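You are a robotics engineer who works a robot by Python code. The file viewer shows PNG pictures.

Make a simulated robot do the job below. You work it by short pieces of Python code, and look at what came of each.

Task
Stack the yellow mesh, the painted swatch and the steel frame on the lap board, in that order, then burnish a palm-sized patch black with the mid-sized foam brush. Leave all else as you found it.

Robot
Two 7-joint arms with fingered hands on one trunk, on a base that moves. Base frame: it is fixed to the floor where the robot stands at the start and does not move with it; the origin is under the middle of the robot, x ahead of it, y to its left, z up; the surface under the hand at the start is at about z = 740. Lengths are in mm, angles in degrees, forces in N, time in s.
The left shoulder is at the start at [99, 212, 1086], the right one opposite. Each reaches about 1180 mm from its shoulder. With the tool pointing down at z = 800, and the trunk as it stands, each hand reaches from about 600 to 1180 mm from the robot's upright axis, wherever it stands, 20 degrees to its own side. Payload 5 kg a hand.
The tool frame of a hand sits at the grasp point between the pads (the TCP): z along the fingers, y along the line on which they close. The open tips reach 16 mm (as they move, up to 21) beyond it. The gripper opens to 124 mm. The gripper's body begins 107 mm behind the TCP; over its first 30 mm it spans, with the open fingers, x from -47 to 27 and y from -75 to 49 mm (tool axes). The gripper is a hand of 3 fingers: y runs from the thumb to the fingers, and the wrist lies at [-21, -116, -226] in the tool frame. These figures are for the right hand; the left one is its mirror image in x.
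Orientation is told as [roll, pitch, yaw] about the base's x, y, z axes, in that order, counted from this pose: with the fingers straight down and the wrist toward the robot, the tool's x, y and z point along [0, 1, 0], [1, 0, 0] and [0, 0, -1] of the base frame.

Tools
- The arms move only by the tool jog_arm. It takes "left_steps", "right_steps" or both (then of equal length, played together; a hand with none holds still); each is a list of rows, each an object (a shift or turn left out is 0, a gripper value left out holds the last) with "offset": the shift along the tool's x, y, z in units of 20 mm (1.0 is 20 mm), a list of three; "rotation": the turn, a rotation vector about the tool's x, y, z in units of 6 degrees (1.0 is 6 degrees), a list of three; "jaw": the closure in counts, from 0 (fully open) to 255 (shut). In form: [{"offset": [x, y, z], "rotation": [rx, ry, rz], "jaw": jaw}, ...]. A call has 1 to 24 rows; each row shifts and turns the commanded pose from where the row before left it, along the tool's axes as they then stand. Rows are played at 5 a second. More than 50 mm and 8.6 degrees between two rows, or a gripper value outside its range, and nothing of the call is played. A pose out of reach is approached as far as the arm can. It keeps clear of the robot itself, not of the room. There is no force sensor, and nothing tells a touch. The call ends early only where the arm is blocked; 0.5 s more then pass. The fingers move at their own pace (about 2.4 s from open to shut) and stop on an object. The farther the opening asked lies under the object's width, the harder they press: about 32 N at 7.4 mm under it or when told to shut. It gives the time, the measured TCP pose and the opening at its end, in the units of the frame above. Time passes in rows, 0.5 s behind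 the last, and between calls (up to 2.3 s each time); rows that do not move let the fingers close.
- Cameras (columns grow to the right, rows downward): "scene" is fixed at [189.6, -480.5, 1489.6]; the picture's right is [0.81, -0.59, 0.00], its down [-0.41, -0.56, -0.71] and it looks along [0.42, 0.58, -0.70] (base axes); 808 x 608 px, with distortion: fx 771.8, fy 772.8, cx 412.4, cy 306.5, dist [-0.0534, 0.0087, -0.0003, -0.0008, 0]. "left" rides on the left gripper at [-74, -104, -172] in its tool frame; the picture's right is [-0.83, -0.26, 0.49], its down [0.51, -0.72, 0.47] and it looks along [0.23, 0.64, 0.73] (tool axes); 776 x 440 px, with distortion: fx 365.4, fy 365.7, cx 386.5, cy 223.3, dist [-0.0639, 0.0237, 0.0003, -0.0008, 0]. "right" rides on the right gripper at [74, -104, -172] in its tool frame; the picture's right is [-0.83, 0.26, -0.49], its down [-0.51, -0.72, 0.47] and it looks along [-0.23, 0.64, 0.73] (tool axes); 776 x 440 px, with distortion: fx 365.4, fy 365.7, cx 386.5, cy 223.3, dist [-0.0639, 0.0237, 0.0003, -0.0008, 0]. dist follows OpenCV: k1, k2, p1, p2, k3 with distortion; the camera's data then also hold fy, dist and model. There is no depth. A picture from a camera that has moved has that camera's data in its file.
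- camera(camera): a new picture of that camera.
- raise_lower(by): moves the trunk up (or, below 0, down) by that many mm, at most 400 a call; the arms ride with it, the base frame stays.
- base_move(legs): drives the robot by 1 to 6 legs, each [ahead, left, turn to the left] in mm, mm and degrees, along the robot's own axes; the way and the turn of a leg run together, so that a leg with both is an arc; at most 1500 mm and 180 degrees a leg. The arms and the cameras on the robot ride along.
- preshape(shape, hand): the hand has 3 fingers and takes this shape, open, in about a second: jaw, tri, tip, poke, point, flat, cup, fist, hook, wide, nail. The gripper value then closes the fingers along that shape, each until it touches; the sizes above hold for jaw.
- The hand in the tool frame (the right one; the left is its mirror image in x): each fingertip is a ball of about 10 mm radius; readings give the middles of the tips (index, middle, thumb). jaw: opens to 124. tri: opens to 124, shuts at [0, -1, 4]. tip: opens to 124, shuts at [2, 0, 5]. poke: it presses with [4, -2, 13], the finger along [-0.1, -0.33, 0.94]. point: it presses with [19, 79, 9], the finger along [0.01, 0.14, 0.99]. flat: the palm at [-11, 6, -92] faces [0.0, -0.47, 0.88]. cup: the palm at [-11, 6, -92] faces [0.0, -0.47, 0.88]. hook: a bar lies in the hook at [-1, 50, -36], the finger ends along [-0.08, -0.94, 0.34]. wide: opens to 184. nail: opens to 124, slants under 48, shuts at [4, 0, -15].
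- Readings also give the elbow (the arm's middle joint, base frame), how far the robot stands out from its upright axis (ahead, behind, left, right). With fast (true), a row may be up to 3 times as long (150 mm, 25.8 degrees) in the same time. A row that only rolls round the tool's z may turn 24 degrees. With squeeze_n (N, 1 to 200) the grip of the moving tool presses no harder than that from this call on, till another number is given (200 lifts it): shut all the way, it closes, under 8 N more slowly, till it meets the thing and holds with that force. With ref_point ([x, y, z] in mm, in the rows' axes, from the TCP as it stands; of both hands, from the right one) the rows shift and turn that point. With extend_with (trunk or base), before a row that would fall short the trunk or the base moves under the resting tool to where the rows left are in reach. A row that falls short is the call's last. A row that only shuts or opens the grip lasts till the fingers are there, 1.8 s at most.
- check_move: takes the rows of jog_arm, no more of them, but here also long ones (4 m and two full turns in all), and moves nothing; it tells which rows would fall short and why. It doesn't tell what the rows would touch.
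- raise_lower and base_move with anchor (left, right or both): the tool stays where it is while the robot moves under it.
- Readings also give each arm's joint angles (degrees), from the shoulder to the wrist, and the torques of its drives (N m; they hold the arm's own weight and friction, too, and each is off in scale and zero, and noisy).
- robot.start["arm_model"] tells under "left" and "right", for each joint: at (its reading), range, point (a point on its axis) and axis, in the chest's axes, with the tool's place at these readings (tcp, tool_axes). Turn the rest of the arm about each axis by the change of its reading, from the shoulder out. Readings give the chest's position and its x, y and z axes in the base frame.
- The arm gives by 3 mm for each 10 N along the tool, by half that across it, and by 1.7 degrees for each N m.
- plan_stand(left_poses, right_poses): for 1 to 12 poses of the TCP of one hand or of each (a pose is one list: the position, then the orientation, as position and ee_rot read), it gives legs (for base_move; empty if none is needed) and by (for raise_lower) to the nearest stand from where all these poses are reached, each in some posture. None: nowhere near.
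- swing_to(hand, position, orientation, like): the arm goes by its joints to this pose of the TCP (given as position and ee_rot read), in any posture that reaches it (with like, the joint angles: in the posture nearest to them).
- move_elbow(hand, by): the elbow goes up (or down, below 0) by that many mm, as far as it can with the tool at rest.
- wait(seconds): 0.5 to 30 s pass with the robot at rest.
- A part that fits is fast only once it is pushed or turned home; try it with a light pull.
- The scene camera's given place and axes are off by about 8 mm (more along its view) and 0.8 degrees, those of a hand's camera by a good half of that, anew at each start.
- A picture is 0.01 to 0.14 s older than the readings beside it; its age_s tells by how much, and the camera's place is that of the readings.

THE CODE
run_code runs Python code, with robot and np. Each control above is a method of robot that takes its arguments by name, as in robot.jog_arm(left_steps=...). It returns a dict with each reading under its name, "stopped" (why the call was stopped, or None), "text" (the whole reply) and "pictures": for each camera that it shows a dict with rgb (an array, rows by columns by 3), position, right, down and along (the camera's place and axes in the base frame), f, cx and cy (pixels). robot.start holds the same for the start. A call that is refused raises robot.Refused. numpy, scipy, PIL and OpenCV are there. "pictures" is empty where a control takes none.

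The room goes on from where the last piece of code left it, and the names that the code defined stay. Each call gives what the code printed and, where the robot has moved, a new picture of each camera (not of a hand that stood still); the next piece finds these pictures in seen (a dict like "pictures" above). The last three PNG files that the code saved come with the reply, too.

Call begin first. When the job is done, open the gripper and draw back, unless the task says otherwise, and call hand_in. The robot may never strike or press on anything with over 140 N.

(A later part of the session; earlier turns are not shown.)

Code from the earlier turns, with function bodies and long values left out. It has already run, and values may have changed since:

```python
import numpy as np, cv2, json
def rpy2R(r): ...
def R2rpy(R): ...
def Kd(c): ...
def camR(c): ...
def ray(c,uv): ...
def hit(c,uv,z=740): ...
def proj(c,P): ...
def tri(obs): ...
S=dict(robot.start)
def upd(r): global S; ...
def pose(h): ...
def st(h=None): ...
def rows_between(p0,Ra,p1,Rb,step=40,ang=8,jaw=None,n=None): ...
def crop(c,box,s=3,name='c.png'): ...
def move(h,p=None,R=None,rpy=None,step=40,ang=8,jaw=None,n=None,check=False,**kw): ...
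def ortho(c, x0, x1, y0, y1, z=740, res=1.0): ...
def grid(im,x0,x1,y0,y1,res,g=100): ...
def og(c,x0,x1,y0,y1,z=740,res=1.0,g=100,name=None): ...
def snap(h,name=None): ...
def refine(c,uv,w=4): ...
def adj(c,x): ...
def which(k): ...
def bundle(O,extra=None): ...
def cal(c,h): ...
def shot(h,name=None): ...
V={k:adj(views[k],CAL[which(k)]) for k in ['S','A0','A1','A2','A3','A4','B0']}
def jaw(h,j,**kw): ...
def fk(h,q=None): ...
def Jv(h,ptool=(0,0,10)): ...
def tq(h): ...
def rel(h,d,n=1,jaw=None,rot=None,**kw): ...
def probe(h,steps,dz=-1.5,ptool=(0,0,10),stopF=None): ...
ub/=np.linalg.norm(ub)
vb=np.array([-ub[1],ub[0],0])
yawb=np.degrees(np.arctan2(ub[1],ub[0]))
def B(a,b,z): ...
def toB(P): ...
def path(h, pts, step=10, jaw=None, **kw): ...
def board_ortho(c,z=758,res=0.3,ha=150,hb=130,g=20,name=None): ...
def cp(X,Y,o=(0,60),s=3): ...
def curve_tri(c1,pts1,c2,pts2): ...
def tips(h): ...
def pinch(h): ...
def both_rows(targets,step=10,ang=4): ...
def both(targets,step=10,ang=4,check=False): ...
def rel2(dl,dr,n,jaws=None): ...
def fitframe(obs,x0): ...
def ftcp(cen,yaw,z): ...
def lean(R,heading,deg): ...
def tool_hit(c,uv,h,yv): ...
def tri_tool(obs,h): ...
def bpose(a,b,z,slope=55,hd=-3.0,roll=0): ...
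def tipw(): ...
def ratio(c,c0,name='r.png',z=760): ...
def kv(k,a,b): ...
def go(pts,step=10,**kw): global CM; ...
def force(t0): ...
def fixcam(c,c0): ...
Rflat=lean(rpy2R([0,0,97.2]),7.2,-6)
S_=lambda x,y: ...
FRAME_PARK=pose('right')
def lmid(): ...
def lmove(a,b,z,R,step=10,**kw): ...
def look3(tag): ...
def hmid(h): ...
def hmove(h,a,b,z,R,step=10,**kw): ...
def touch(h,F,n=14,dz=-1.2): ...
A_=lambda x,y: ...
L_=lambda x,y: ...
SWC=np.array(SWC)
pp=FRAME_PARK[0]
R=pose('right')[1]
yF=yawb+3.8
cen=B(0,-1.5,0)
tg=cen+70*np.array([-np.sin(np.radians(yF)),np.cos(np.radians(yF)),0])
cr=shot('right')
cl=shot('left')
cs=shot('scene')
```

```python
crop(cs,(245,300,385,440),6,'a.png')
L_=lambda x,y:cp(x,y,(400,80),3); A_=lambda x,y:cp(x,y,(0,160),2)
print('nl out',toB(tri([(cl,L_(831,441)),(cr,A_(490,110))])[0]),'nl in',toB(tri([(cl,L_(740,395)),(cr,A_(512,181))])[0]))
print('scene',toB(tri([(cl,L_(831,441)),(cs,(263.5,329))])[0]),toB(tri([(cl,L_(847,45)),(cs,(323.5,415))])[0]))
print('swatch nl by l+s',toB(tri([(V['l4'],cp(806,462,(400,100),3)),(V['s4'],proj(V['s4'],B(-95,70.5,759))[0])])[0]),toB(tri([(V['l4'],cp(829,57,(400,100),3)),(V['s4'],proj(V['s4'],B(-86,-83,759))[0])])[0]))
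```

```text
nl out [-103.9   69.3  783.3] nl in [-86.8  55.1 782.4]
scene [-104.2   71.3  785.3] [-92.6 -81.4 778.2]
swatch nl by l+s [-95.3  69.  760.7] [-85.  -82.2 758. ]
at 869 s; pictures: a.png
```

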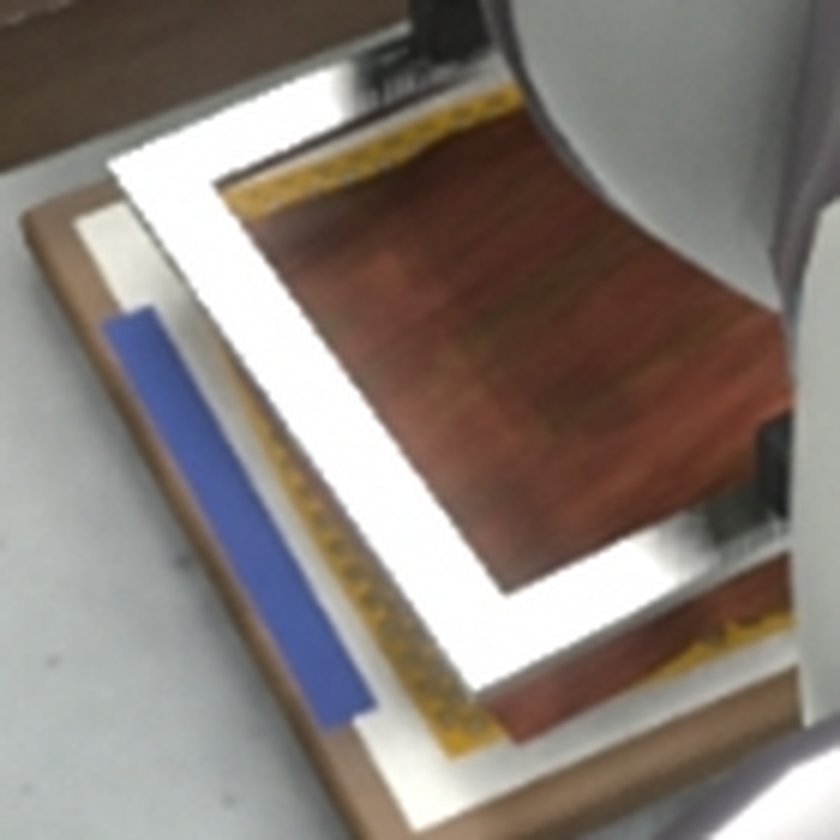

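```python
R=pose('right')[1]; ax_=np.degrees(1)*0+R[:,0]
rel('right',4*ub-1*vb+np.array([0,0,-8]),n=4,rot=R[:,0]*1.5); print(S['right_ee_rot'])
rel('right',[0,0,-8],n=4); print(S['right_position'])
probe('right',10,dz=-1,stopF=4)
cl=shot('left'); crop(cl,(400,80,760,330),3,'b.png')
```

```text
[-0.3, 13.3, 86.1]
[535.3, 131.9, 784.5]
cmd 783.5 [534.9, 131.4, 781.9] [-0.3, 13.2, 86.1] Fz -0.5 [ 0.85  0.16  0.31  1.75  0.06 -0.21  0.23] tipz [4.1, 2.6, 2.1] 12.1
cmd 782.5 [534.6, 131.0, 782.2] [-0.3, 13.2, 86.1] Fz 0.1 [ 0.63  0.74 -0.75  1.21  0.   -0.01  0.12] tipz [4.1, 2.6, 2.1] 12.1
cmd 781.5 [534.9, 130.9, 781.7] [-0.3, 13.3, 86.1] Fz -0.2 [ 0.8   1.4  -0.22  0.1   0.   -0.04 -0.03] tipz [4.1, 2.6, 2.1] 12.1
cmd 780.5 [534.1, 131.4, 778.4] [-0.4, 13.2, 86.2] Fz -1.0 [ 0.94  1.75  0.08  0.9  -0.04  0.09  0.21] tipz [4.1, 2.6, 2.1] 12.1
cmd 779.5 [535.0, 131.6, 778.1] [-0.3, 13.2, 86.1] Fz -0.9 [ 1.83  0.43 -0.02  1.03 -0.06  0.01 -0.04] tipz [4.6, 2.6, 2.1] 11.8
cmd 778.5 [535.3, 133.2, 778.7] [-0.4, 12.8, 86.2] Fz -0.7 [ 0.61  1.42 -0.2   1.39  0.09  0.    0.25] tipz [4.3, 4.2, 1.9] 11.8
cmd 777.5 [535.4, 133.0, 778.3] [-0.4, 12.8, 86.2] Fz 1.3 [-0.85  0.87 -0.59 -0.1  -0.19  0.02  0.03] tipz [4.3, 4.2, 1.9] 11.8
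cmd 776.5 [535.5, 133.0, 778.3] [-0.4, 12.8, 86.2] Fz 4.2 [-2.44  0.04 -2.12  1.05 -0.22 -0.26  0.03] tipz [3.8, 2.6, 1.9] 11.8
at 876 s; pictures: scene, right, b.png
```

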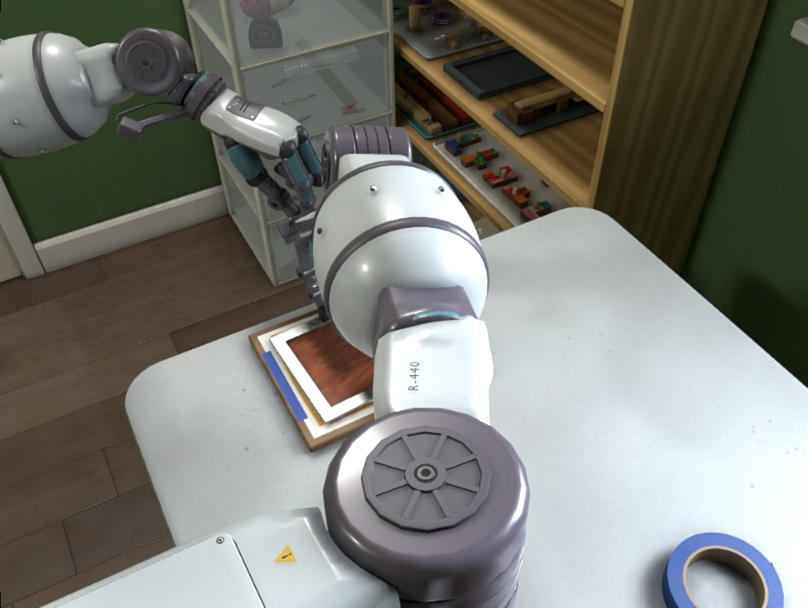

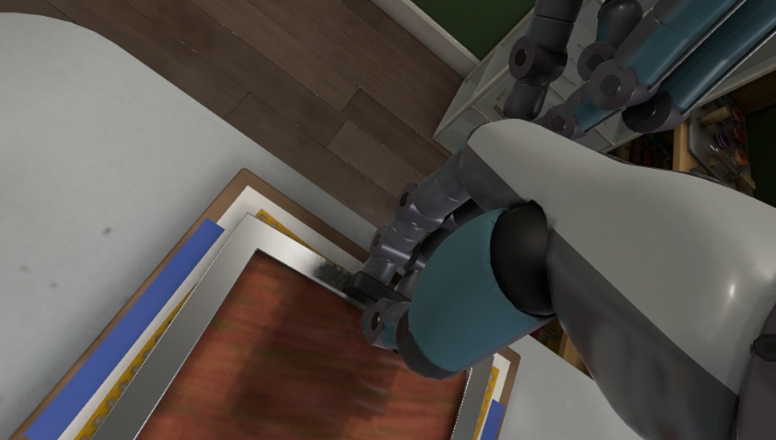

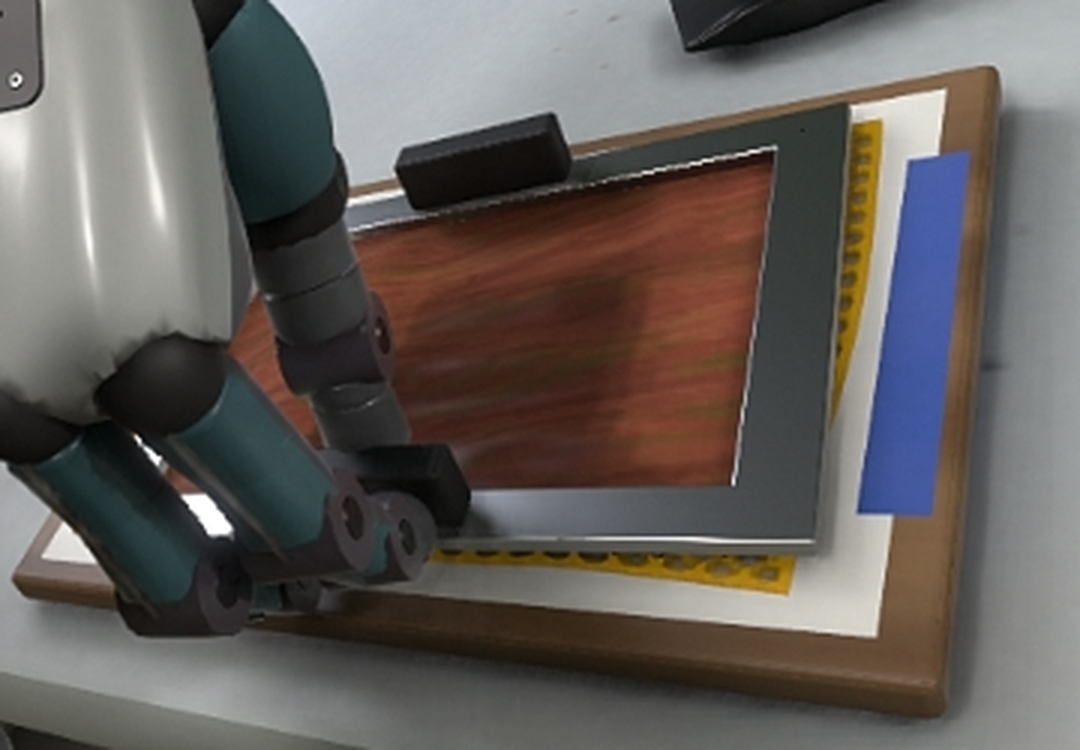

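```python
rel('right',[0,0,1.5])
R=pose('right')[1]
r=upd(robot.jog_arm(right_steps=[{'jaw':j,'offset':(R.T@np.array([0,0,0.7])/20).tolist()} for j in (240,230,222,215,208,200)])); upd(robot.wait(seconds=0.7)); print(S['right_width'])
rel('right',[0,0,40],n=8)
move('right',B(0,20,890),rpy=[0,5,60],step=25)
cr,cl,cs=look3('5')
```

```text
26.2
at 887 s; pictures: scene, right, a.png, b.png, c.png
```

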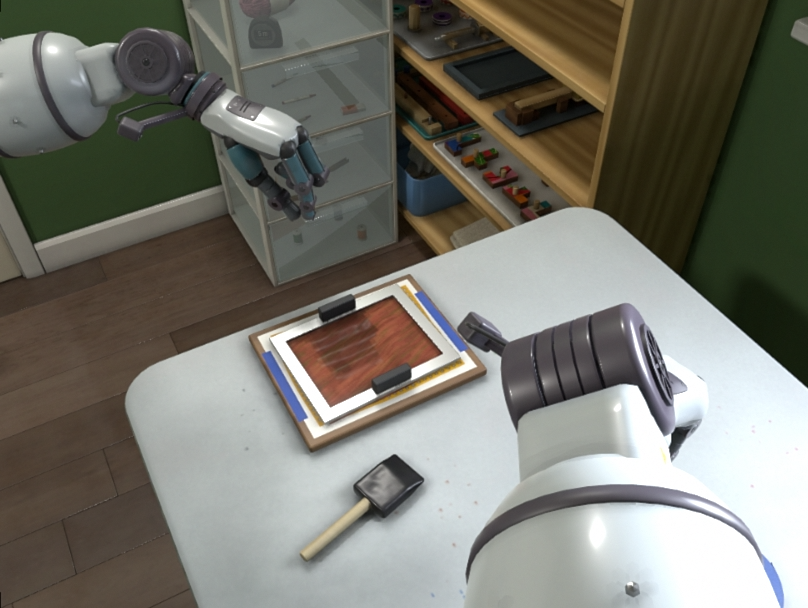

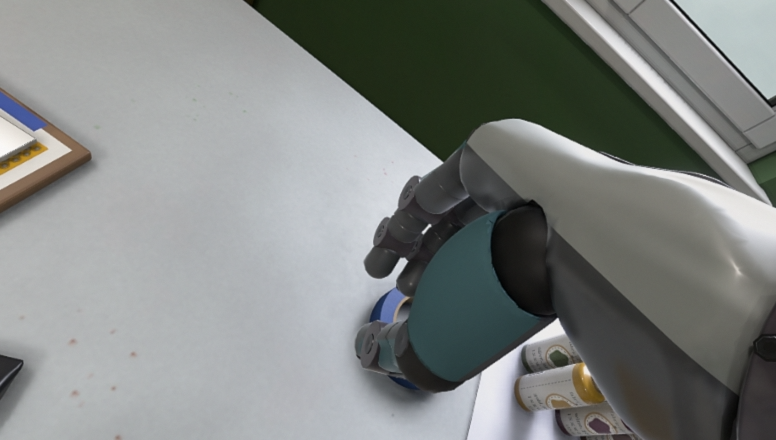

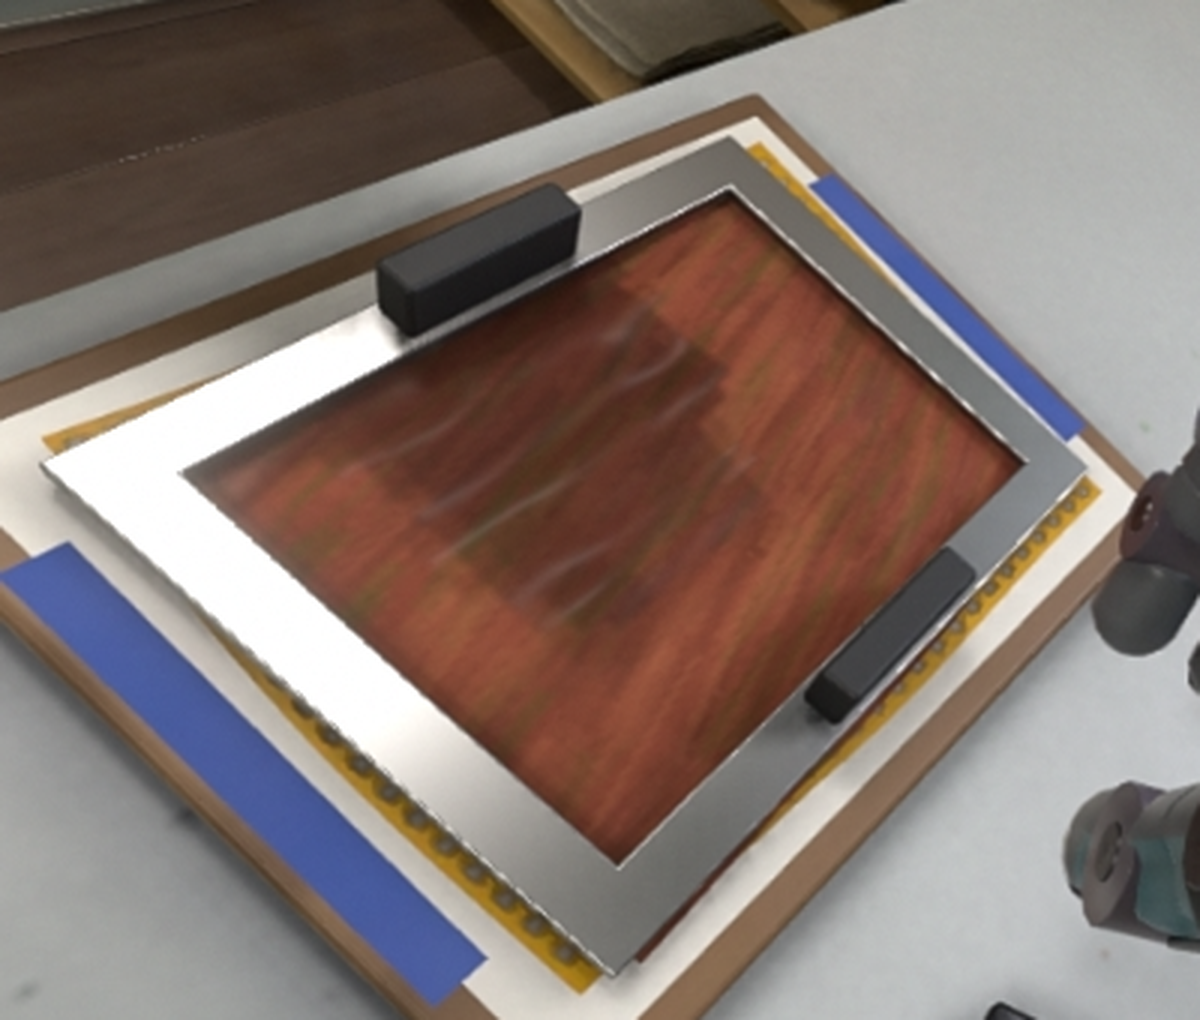

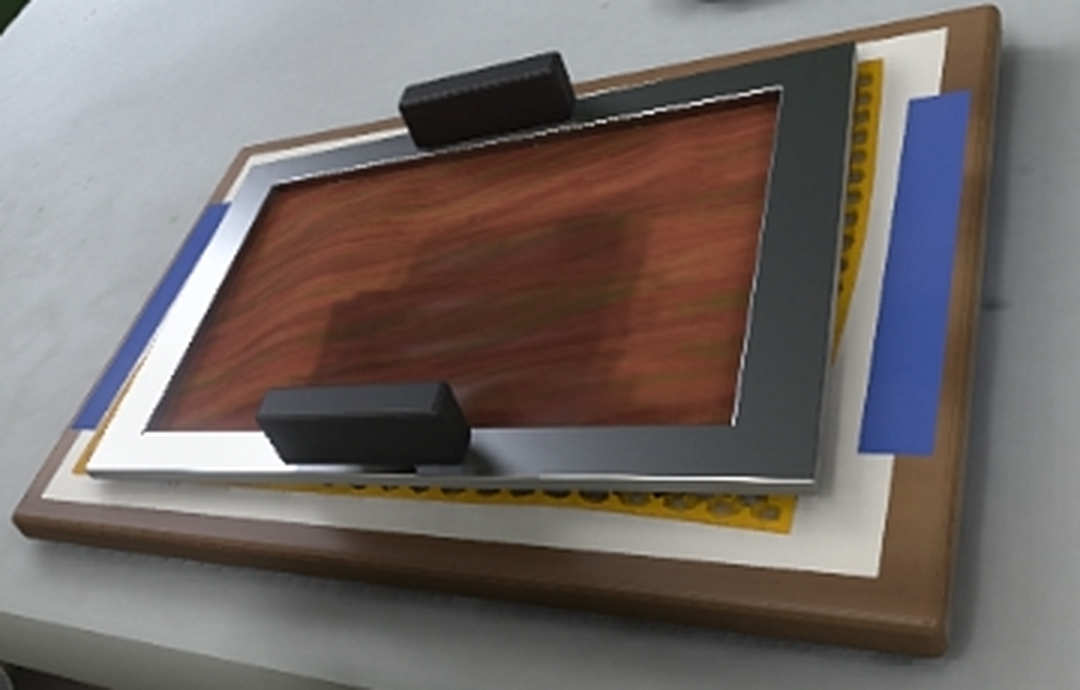

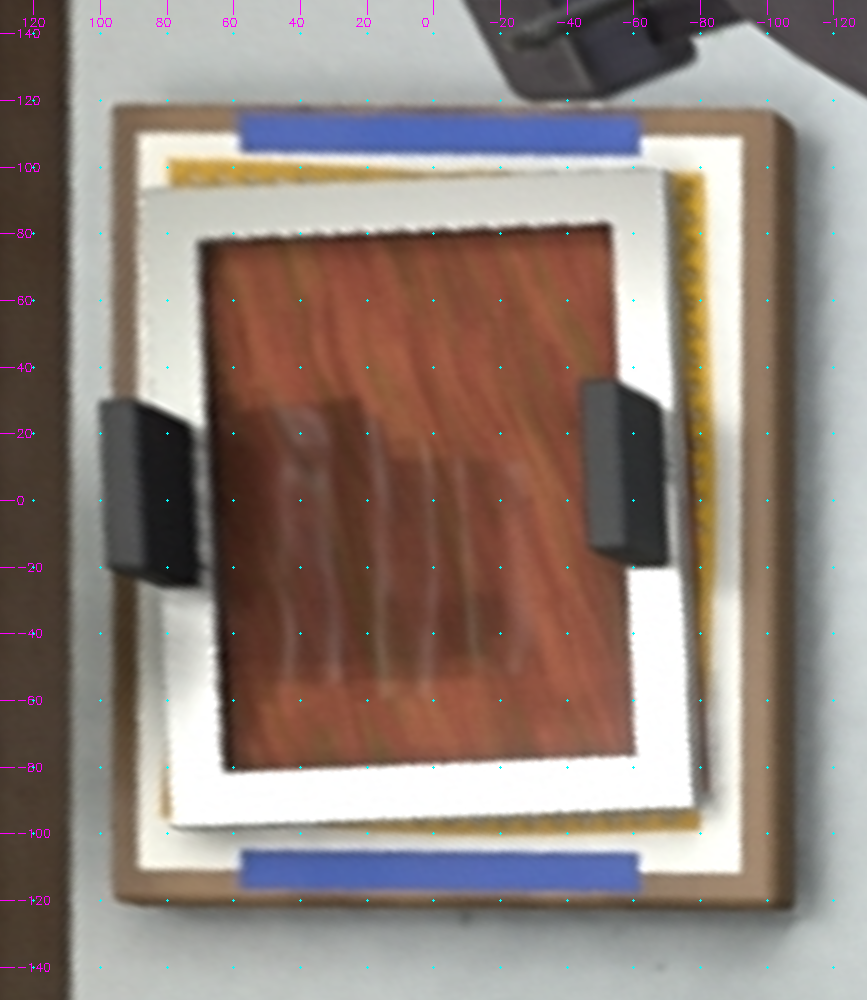

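```python
upd(robot.preshape(shape='jaw',hand='right')); jaw('right',112,squeeze_n=10)
move('right',[470,-150,880],rpy=[0,0,60],step=30)
move('right',[428,-109,840],R=Rflat,step=25); c1=shot('right')
move('right',[428,-109,785],R=Rflat,step=10); c2=shot('right'); st('right')
crop(c1,(230,250,470,440),4,'a.png'); crop(c2,(230,220,470,410),4,'b.png')
cs=shot('scene')
```

```text
right [427.2, -108.0, 784.2] [-5.5, 0.4, 96.8] w 69.2 jaw q [123.4, 49.7, -96.2, 109.7, 107.8, -51.6, -47.6] elb [193.2, -582.9, 1069.6]
at 894 s; pictures: scene, right, a.png, b.png
```

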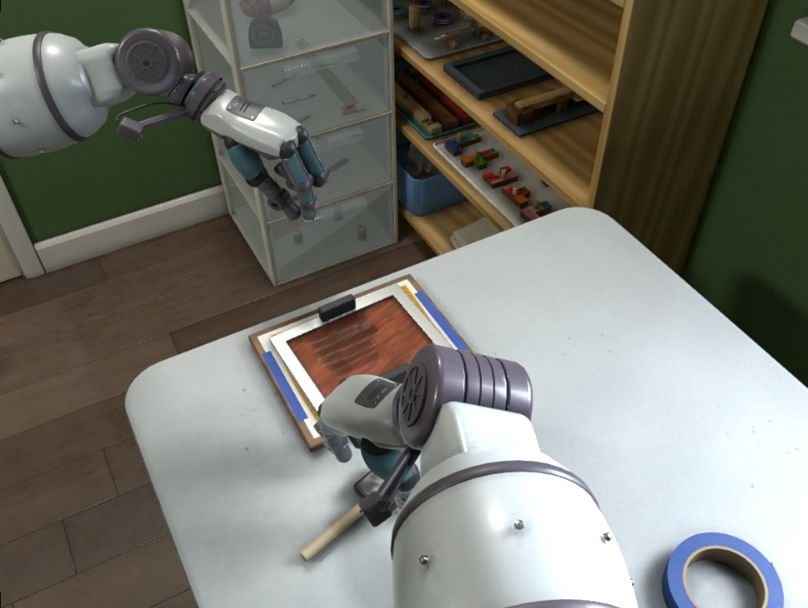

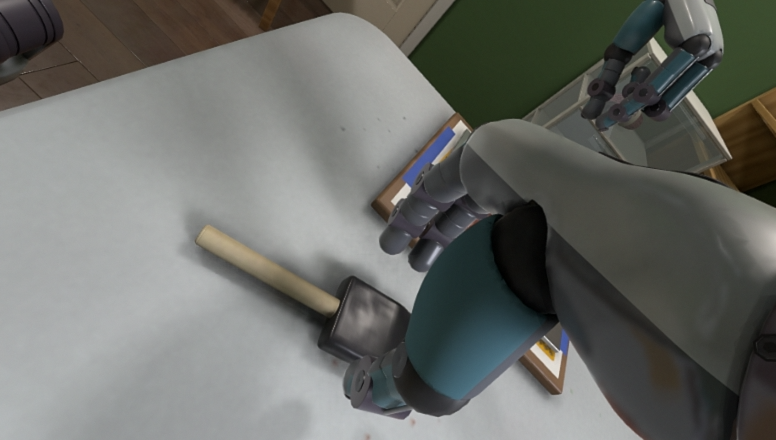

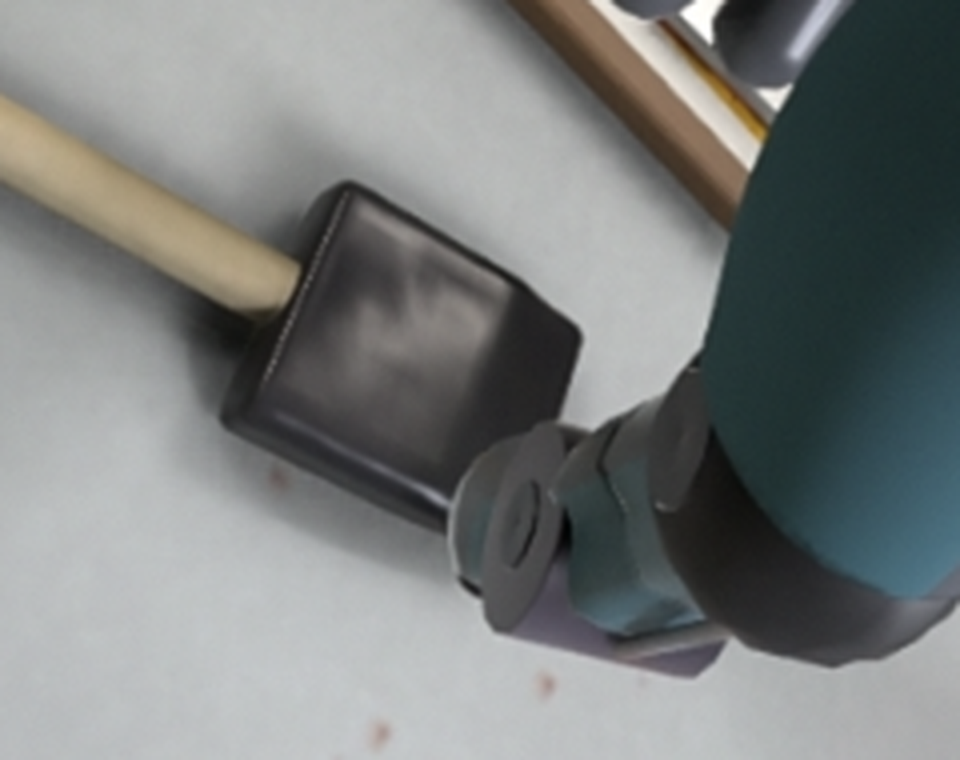

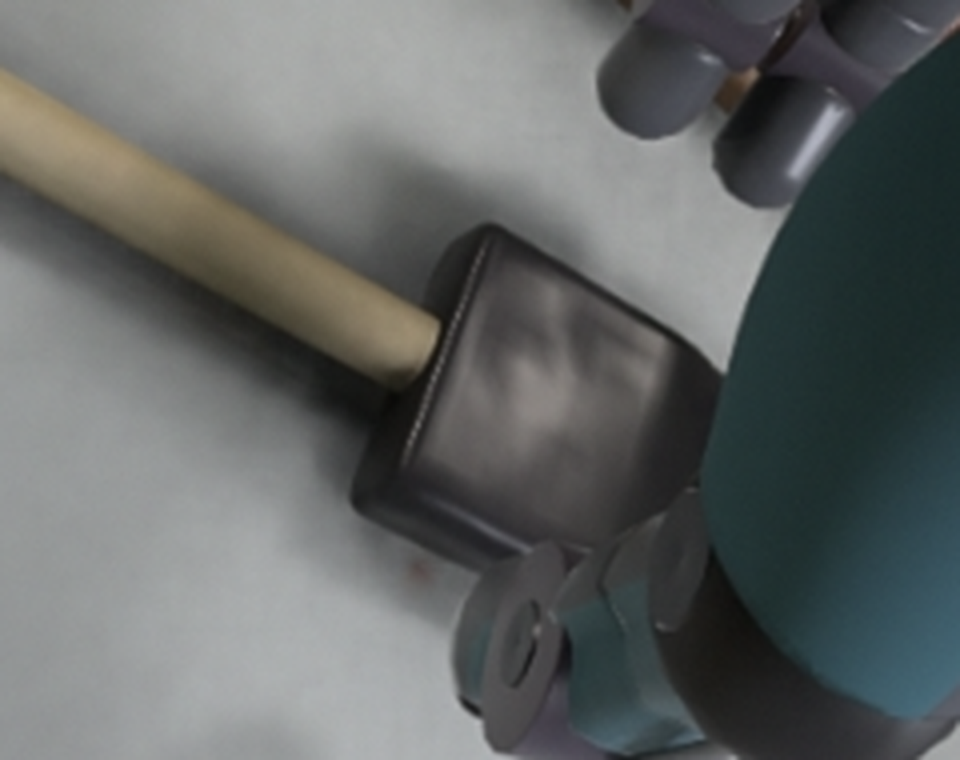

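```python
Nn=hit(c2,cp(422,352,(230,220),4),751); Ee=hit(c2,(203,236),751); hb=np.degrees(np.arctan2(*(Nn-Ee)[1::-1])); print(Nn,Ee,hb,np.linalg.norm(Nn-Ee))
print(hit(c1,cp(580,335,(230,250),4),751),hit(c1,cp(280,293,(230,250),4),751))
db=np.array([np.cos(np.radians(hb)),np.sin(np.radians(hb)),0])
Rg=lean(rpy2R([0,0,hb+90]),hb,-4)
Pg=Nn+19*db-Rg@np.array([-4,-1,4.8]); Pg[2]=763
move('right',Pg,R=Rg,step=6)
t0=tq('right')
probe('right',8,dz=-1.0,ptool=(0,0,12),stopF=1.8)
rel('right',[0,0,0.7])
jaw('right',135); jaw('right',255,squeeze_n=10); upd(robot.wait(seconds=0.5)); print(S['right_width'],S['right_fingertips'],[np.round(((t-Nn)@db,t[2]),1) for t in tips('right')])
P0,R0g=pose('right')
jaw('right',255,squeeze_n=22)
rel('right',[0,0,25],4); print(S['right_width'],S['right_fingertips'])
cr=shot('right'); crop(cr,(200,140,520,420),3,'b.png'); cl=shot('left'); crop(cl,(560,0,776,140),5,'a.png')
```

```text
[ 413.2 -115.1  751. ] [ 324.8 -129.3  751. ] 9.16687575158936 89.56212046053462
[471.4 -85.  751. ] [ 411.5 -116.9  751. ]
cmd 762.4 [428.3, -111.8, 761.5] [-4.3, -0.4, 99.3] Fz 1.5 [-0.88 -0.16 -0.96  0.1  -0.17  0.03 -0.2 ] tipz [5.1, 4.5, 4.2] 69.2
cmd 761.4 [428.9, -110.1, 760.5] [-4.3, -0.4, 99.3] Fz 0.7 [ 0.59 -1.26 -1.71  0.29 -0.15  0.18 -0.11] tipz [5.1, 4.5, 4.2] 69.2
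cmd 760.4 [427.9, -110.1, 759.9] [-4.3, -0.4, 99.3] Fz 0.8 [ 0.    0.14 -0.39  0.7  -0.27  0.08  0.06] tipz [5.1, 4.5, 4.2] 69.2
cmd 759.4 [426.8, -110.2, 758.9] [-4.3, -0.4, 99.3] Fz 1.1 [-0.64  0.73 -0.92  0.1  -0.13  0.07 -0.13] tipz [5.1, 4.5, 4.2] 69.2
cmd 758.4 [428.1, -110.2, 757.8] [-4.2, -0.4, 99.3] Fz 0.8 [-0.76 -0.65 -0.08 -0.41 -0.13  0.06 -0.16] tipz [5.1, 4.5, 4.2] 69.2
cmd 757.4 [428.1, -110.4, 756.9] [-4.2, -0.4, 99.3] Fz -0.1 [ 0.09 -0.28  0.06 -0.56 -0.06  0.09  0.01] tipz [4.4, 4.5, 4.2] 69.2
cmd 756.4 [428.2, -110.3, 756.5] [-4.3, -0.4, 99.3] Fz 1.2 [-0.92 -0.18 -0.32 -0.24 -0.09 -0.07 -0.12] tipz [4.7, 4.5, 4.2] 69.2
cmd 755.4 [428.1, -110.3, 756.5] [-4.3, -0.4, 99.3] Fz 3.7 [-1.47 -0.6  -2.79  0.23 -0.32 -0.19 -0.06] tipz [5.1, 4.5, 4.2] 69.2
47.6 [[8.2, 33.3, 5.5], [-14.9, 33.8, 4.5], [1.5, -31.7, 3.1]] [array([  7.1, 750.8]), array([ 30. , 753.5]), array([ 13.7, 753.1])]
44.0 [[9.3, 33.2, 5.6], [-14.9, 33.8, 4.5], [1.5, -31.7, 3.1]]
at 904 s; pictures: scene, right, b.png, a.png
```

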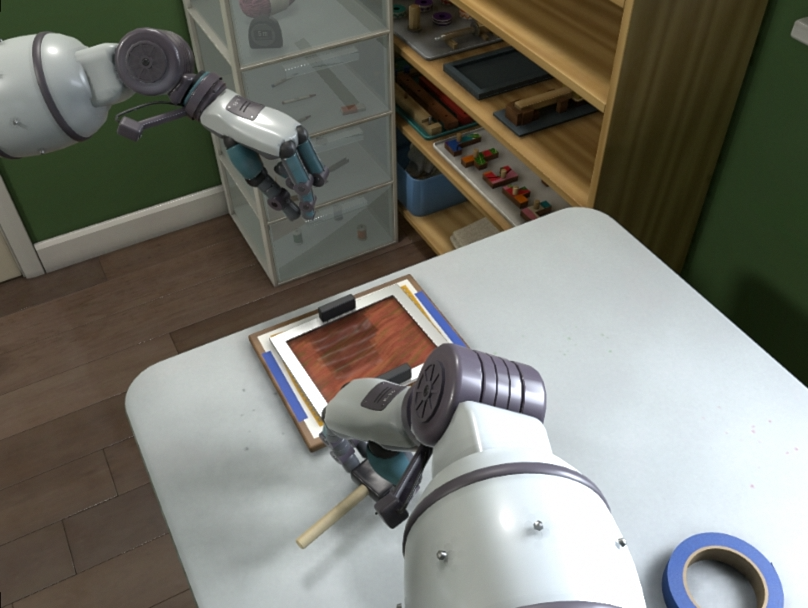

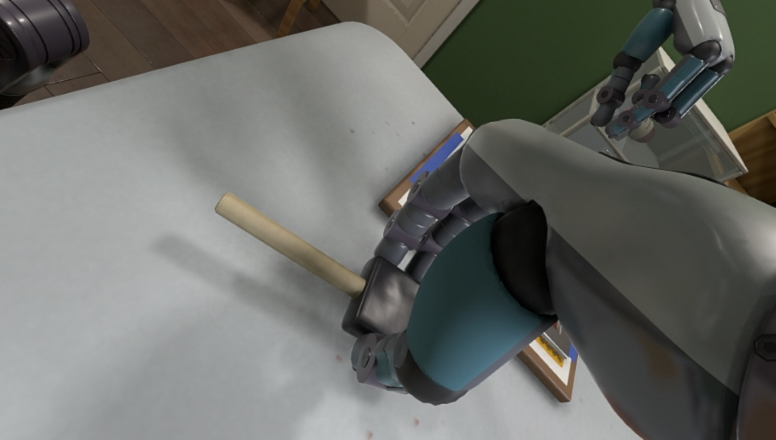

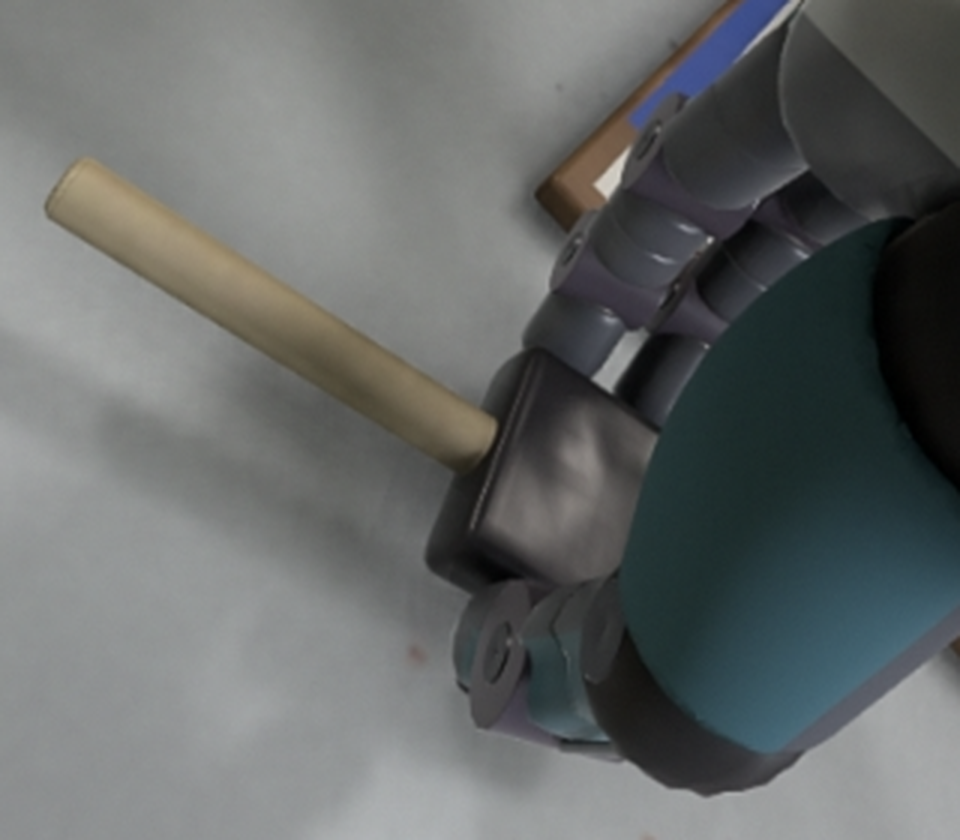

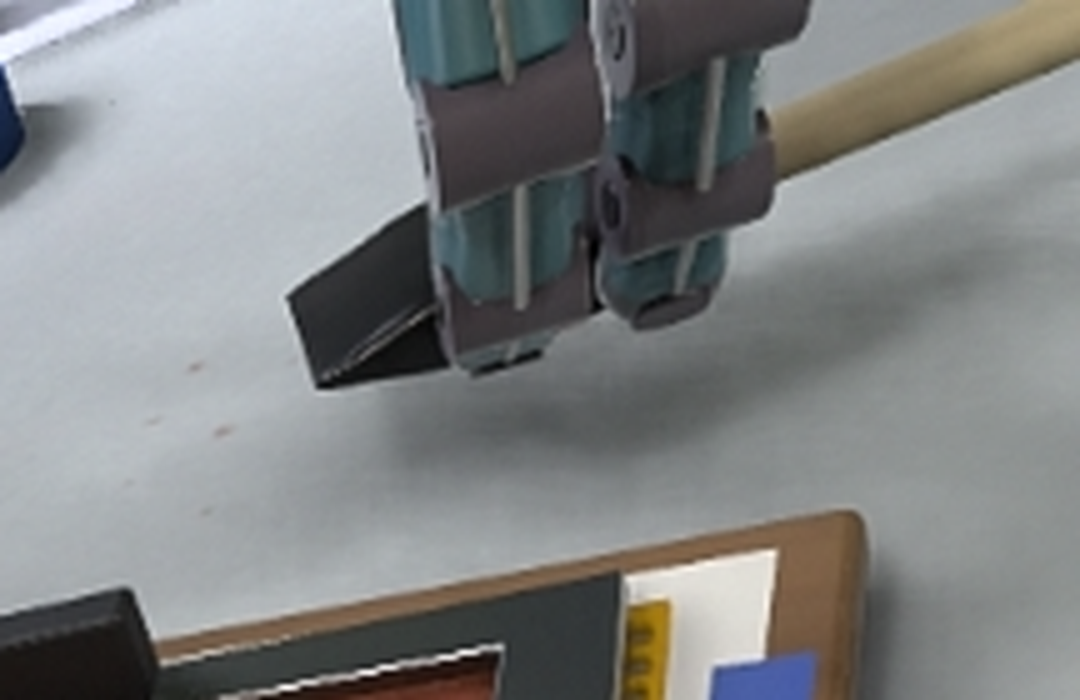

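```python
TIP=R0g.T@(np.array([*(Nn+61.5*db)[:2],750.5])-P0); NT=R0g.T@(np.array([*Nn[:2],750.5])-P0); print(TIP,NT); REL=4.3
def bpose(a,b,z,slope=50,hd=-95.):
    R=lean(rpy2R([0,0,hd+90]),hd,slope-REL); return np.array(B(a,b,z))-R@TIP,R
HD=-95.; hv=np.array([np.cos(np.radians(HD)),np.sin(np.radians(HD)),0]); av=np.array([np.cos(np.radians(HD+90)),np.sin(np.radians(HD+90)),0])
rel('right',[0,0,75],4)
p,RB=bpose(-26,-42,800,50)
path('right',[(np.array([470,-60,880]),RB),(p+np.array([0,0,30]),RB),(p,RB)],step=20)
cl=shot('left'); V['L1']=cl
p,RB=bpose(-26,-42,766,50); move('right',p,R=RB,step=6); print(toB(tipw()))
probe('right',14,dz=-1.0,ptool=TIP,stopF=1.8); print(toB(tipw()))
cl=shot('left'); crop(cl,(400,80,760,330),3,'a.png')
```

```text
[-46.   -2.1   9.5] [15.3 -1.9  5. ]
[-25.9 -42.4 765.7]
cmd 804.4 [500.7, 51.3, 804.3] [46.0, -0.1, -5.0] Fz -0.2 [ 1.48  0.2   0.45 -0.44 -0.01 -0.08 -0.01] tipz [5.2, 5.0, 3.1] 44.1
cmd 803.4 [501.2, 51.1, 803.6] [46.0, -0.1, -4.9] Fz 0.0 [ 0.7  -0.37 -0.46 -1.17 -0.01  0.03  0.01] tipz [5.2, 5.0, 3.1] 44.1
cmd 802.4 [501.8, 51.1, 802.3] [45.8, 0.0, -5.0] Fz -0.7 [ 0.35 -1.41  0.31 -1.21 -0.18  0.04  0.09] tipz [5.2, 5.0, 3.1] 44.1
cmd 801.4 [500.9, 50.7, 800.9] [45.8, 0.0, -5.0] Fz -0.9 [ 0.09 -1.28 -0.24 -0.72 -0.21  0.16  0.01] tipz [5.2, 5.0, 3.1] 44.1
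cmd 800.4 [500.9, 50.2, 799.8] [45.8, 0.0, -5.0] Fz -1.1 [ 0.6  -2.18  0.18 -1.18 -0.05  0.22  0.13] tipz [5.2, 5.0, 3.1] 44.1
cmd 799.4 [500.0, 50.3, 799.6] [45.8, 0.1, -5.0] Fz -0.1 [ 0.62 -0.63  0.91 -0.71  0.04 -0.09  0.01] tipz [5.2, 5.0, 3.1] 44.1
cmd 798.4 [501.4, 53.6, 797.4] [45.8, 0.1, -4.9] Fz -0.1 [-0.55 -1.02  0.04 -0.63 -0.15 -0.04  0.05] tipz [5.2, 5.0, 3.1] 44.1
cmd 797.4 [501.9, 52.0, 797.5] [45.8, 0.0, -5.0] Fz -0.3 [ 0.13 -0.58  0.88  0.16  0.   -0.03  0.01] tipz [5.2, 5.0, 3.1] 44.1
cmd 796.4 [503.1, 50.9, 796.7] [45.8, 0.0, -5.0] Fz 1.0 [-0.59 -0.45 -0.21 -1.18 -0.01 -0.25  0.07] tipz [5.2, 5.0, 3.1] 44.1
cmd 795.4 [500.0, 50.6, 795.8] [45.8, -0.1, -5.0] Fz 1.8 [-0.92 -0.81  0.07 -1.82  0.2  -0.28  0.01] tipz [5.2, 5.0, 3.1] 44.1
cmd 794.4 [501.8, 51.0, 793.8] [45.8, -0.1, -4.9] Fz 3.6 [-0.99  0.39 -1.44 -1.91  0.16 -0.64 -0.09] tipz [5.2, 4.4, 3.1] 44.1
[-24.9 -41.9 754.2]
at 919 s; pictures: scene, right, a.png
```

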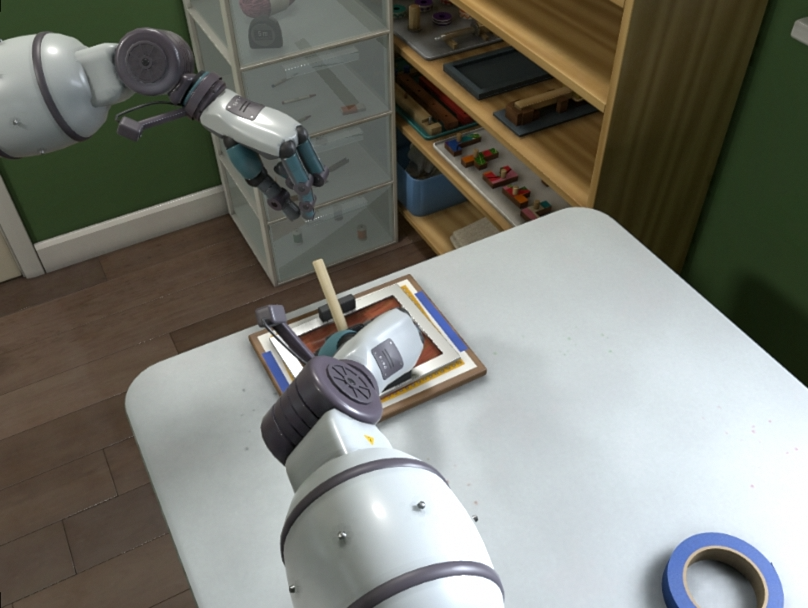

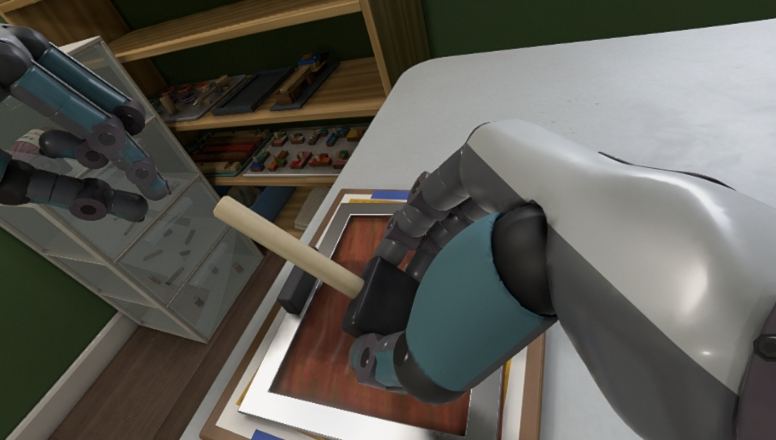

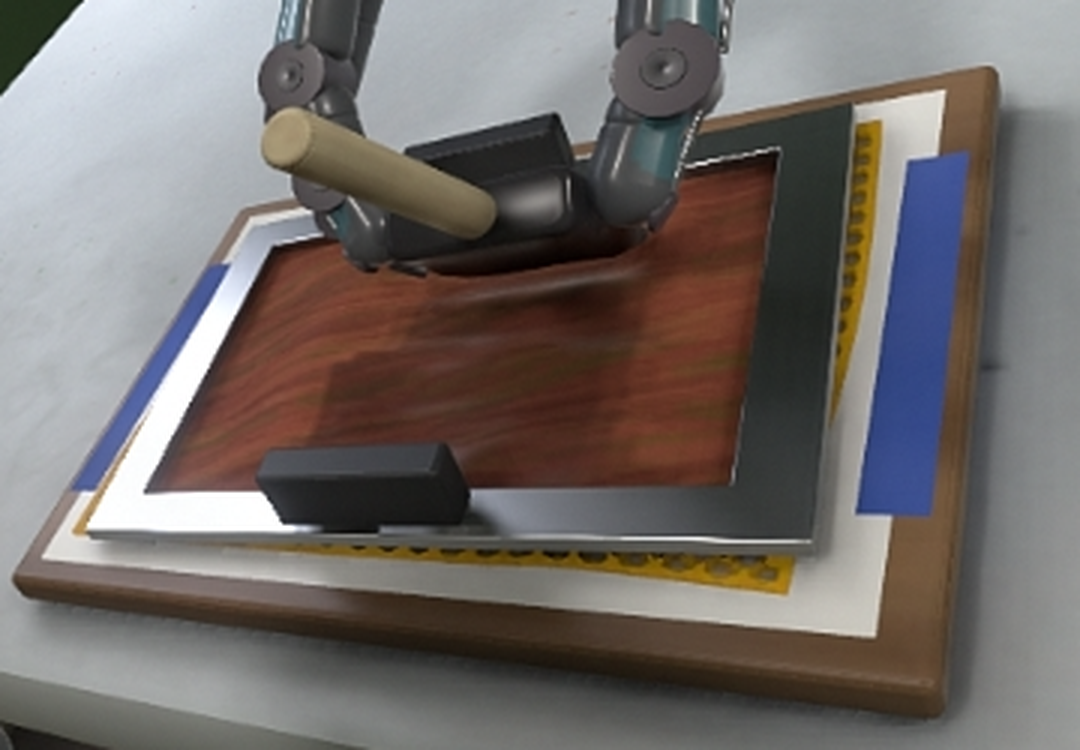

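```python
rel('right',[0,0,1.0]); CM=np.array([0.,0.,0.])   # (along frame, to the left, up) from this pose: a=-25, b=-42
go([(0,30,0)],6); cl=shot('left'); crop(cl,(400,80,760,330),3,'a.png'); print(toB(tipw()))
go([(0,62,0)],6); cl=shot('left'); crop(cl,(400,80,760,330),3,'b.png'); print(toB(tipw()))
go([(0,62,15),(0,-20,50)],15); cl=shot('left'); crop(cl,(400,80,760,330),3,'c.png')
```

```text
[-25.7 -11.3 756.1]
[-28.   20.5 756.2]
at 924 s; pictures: scene, right, a.png, b.png, c.png
```

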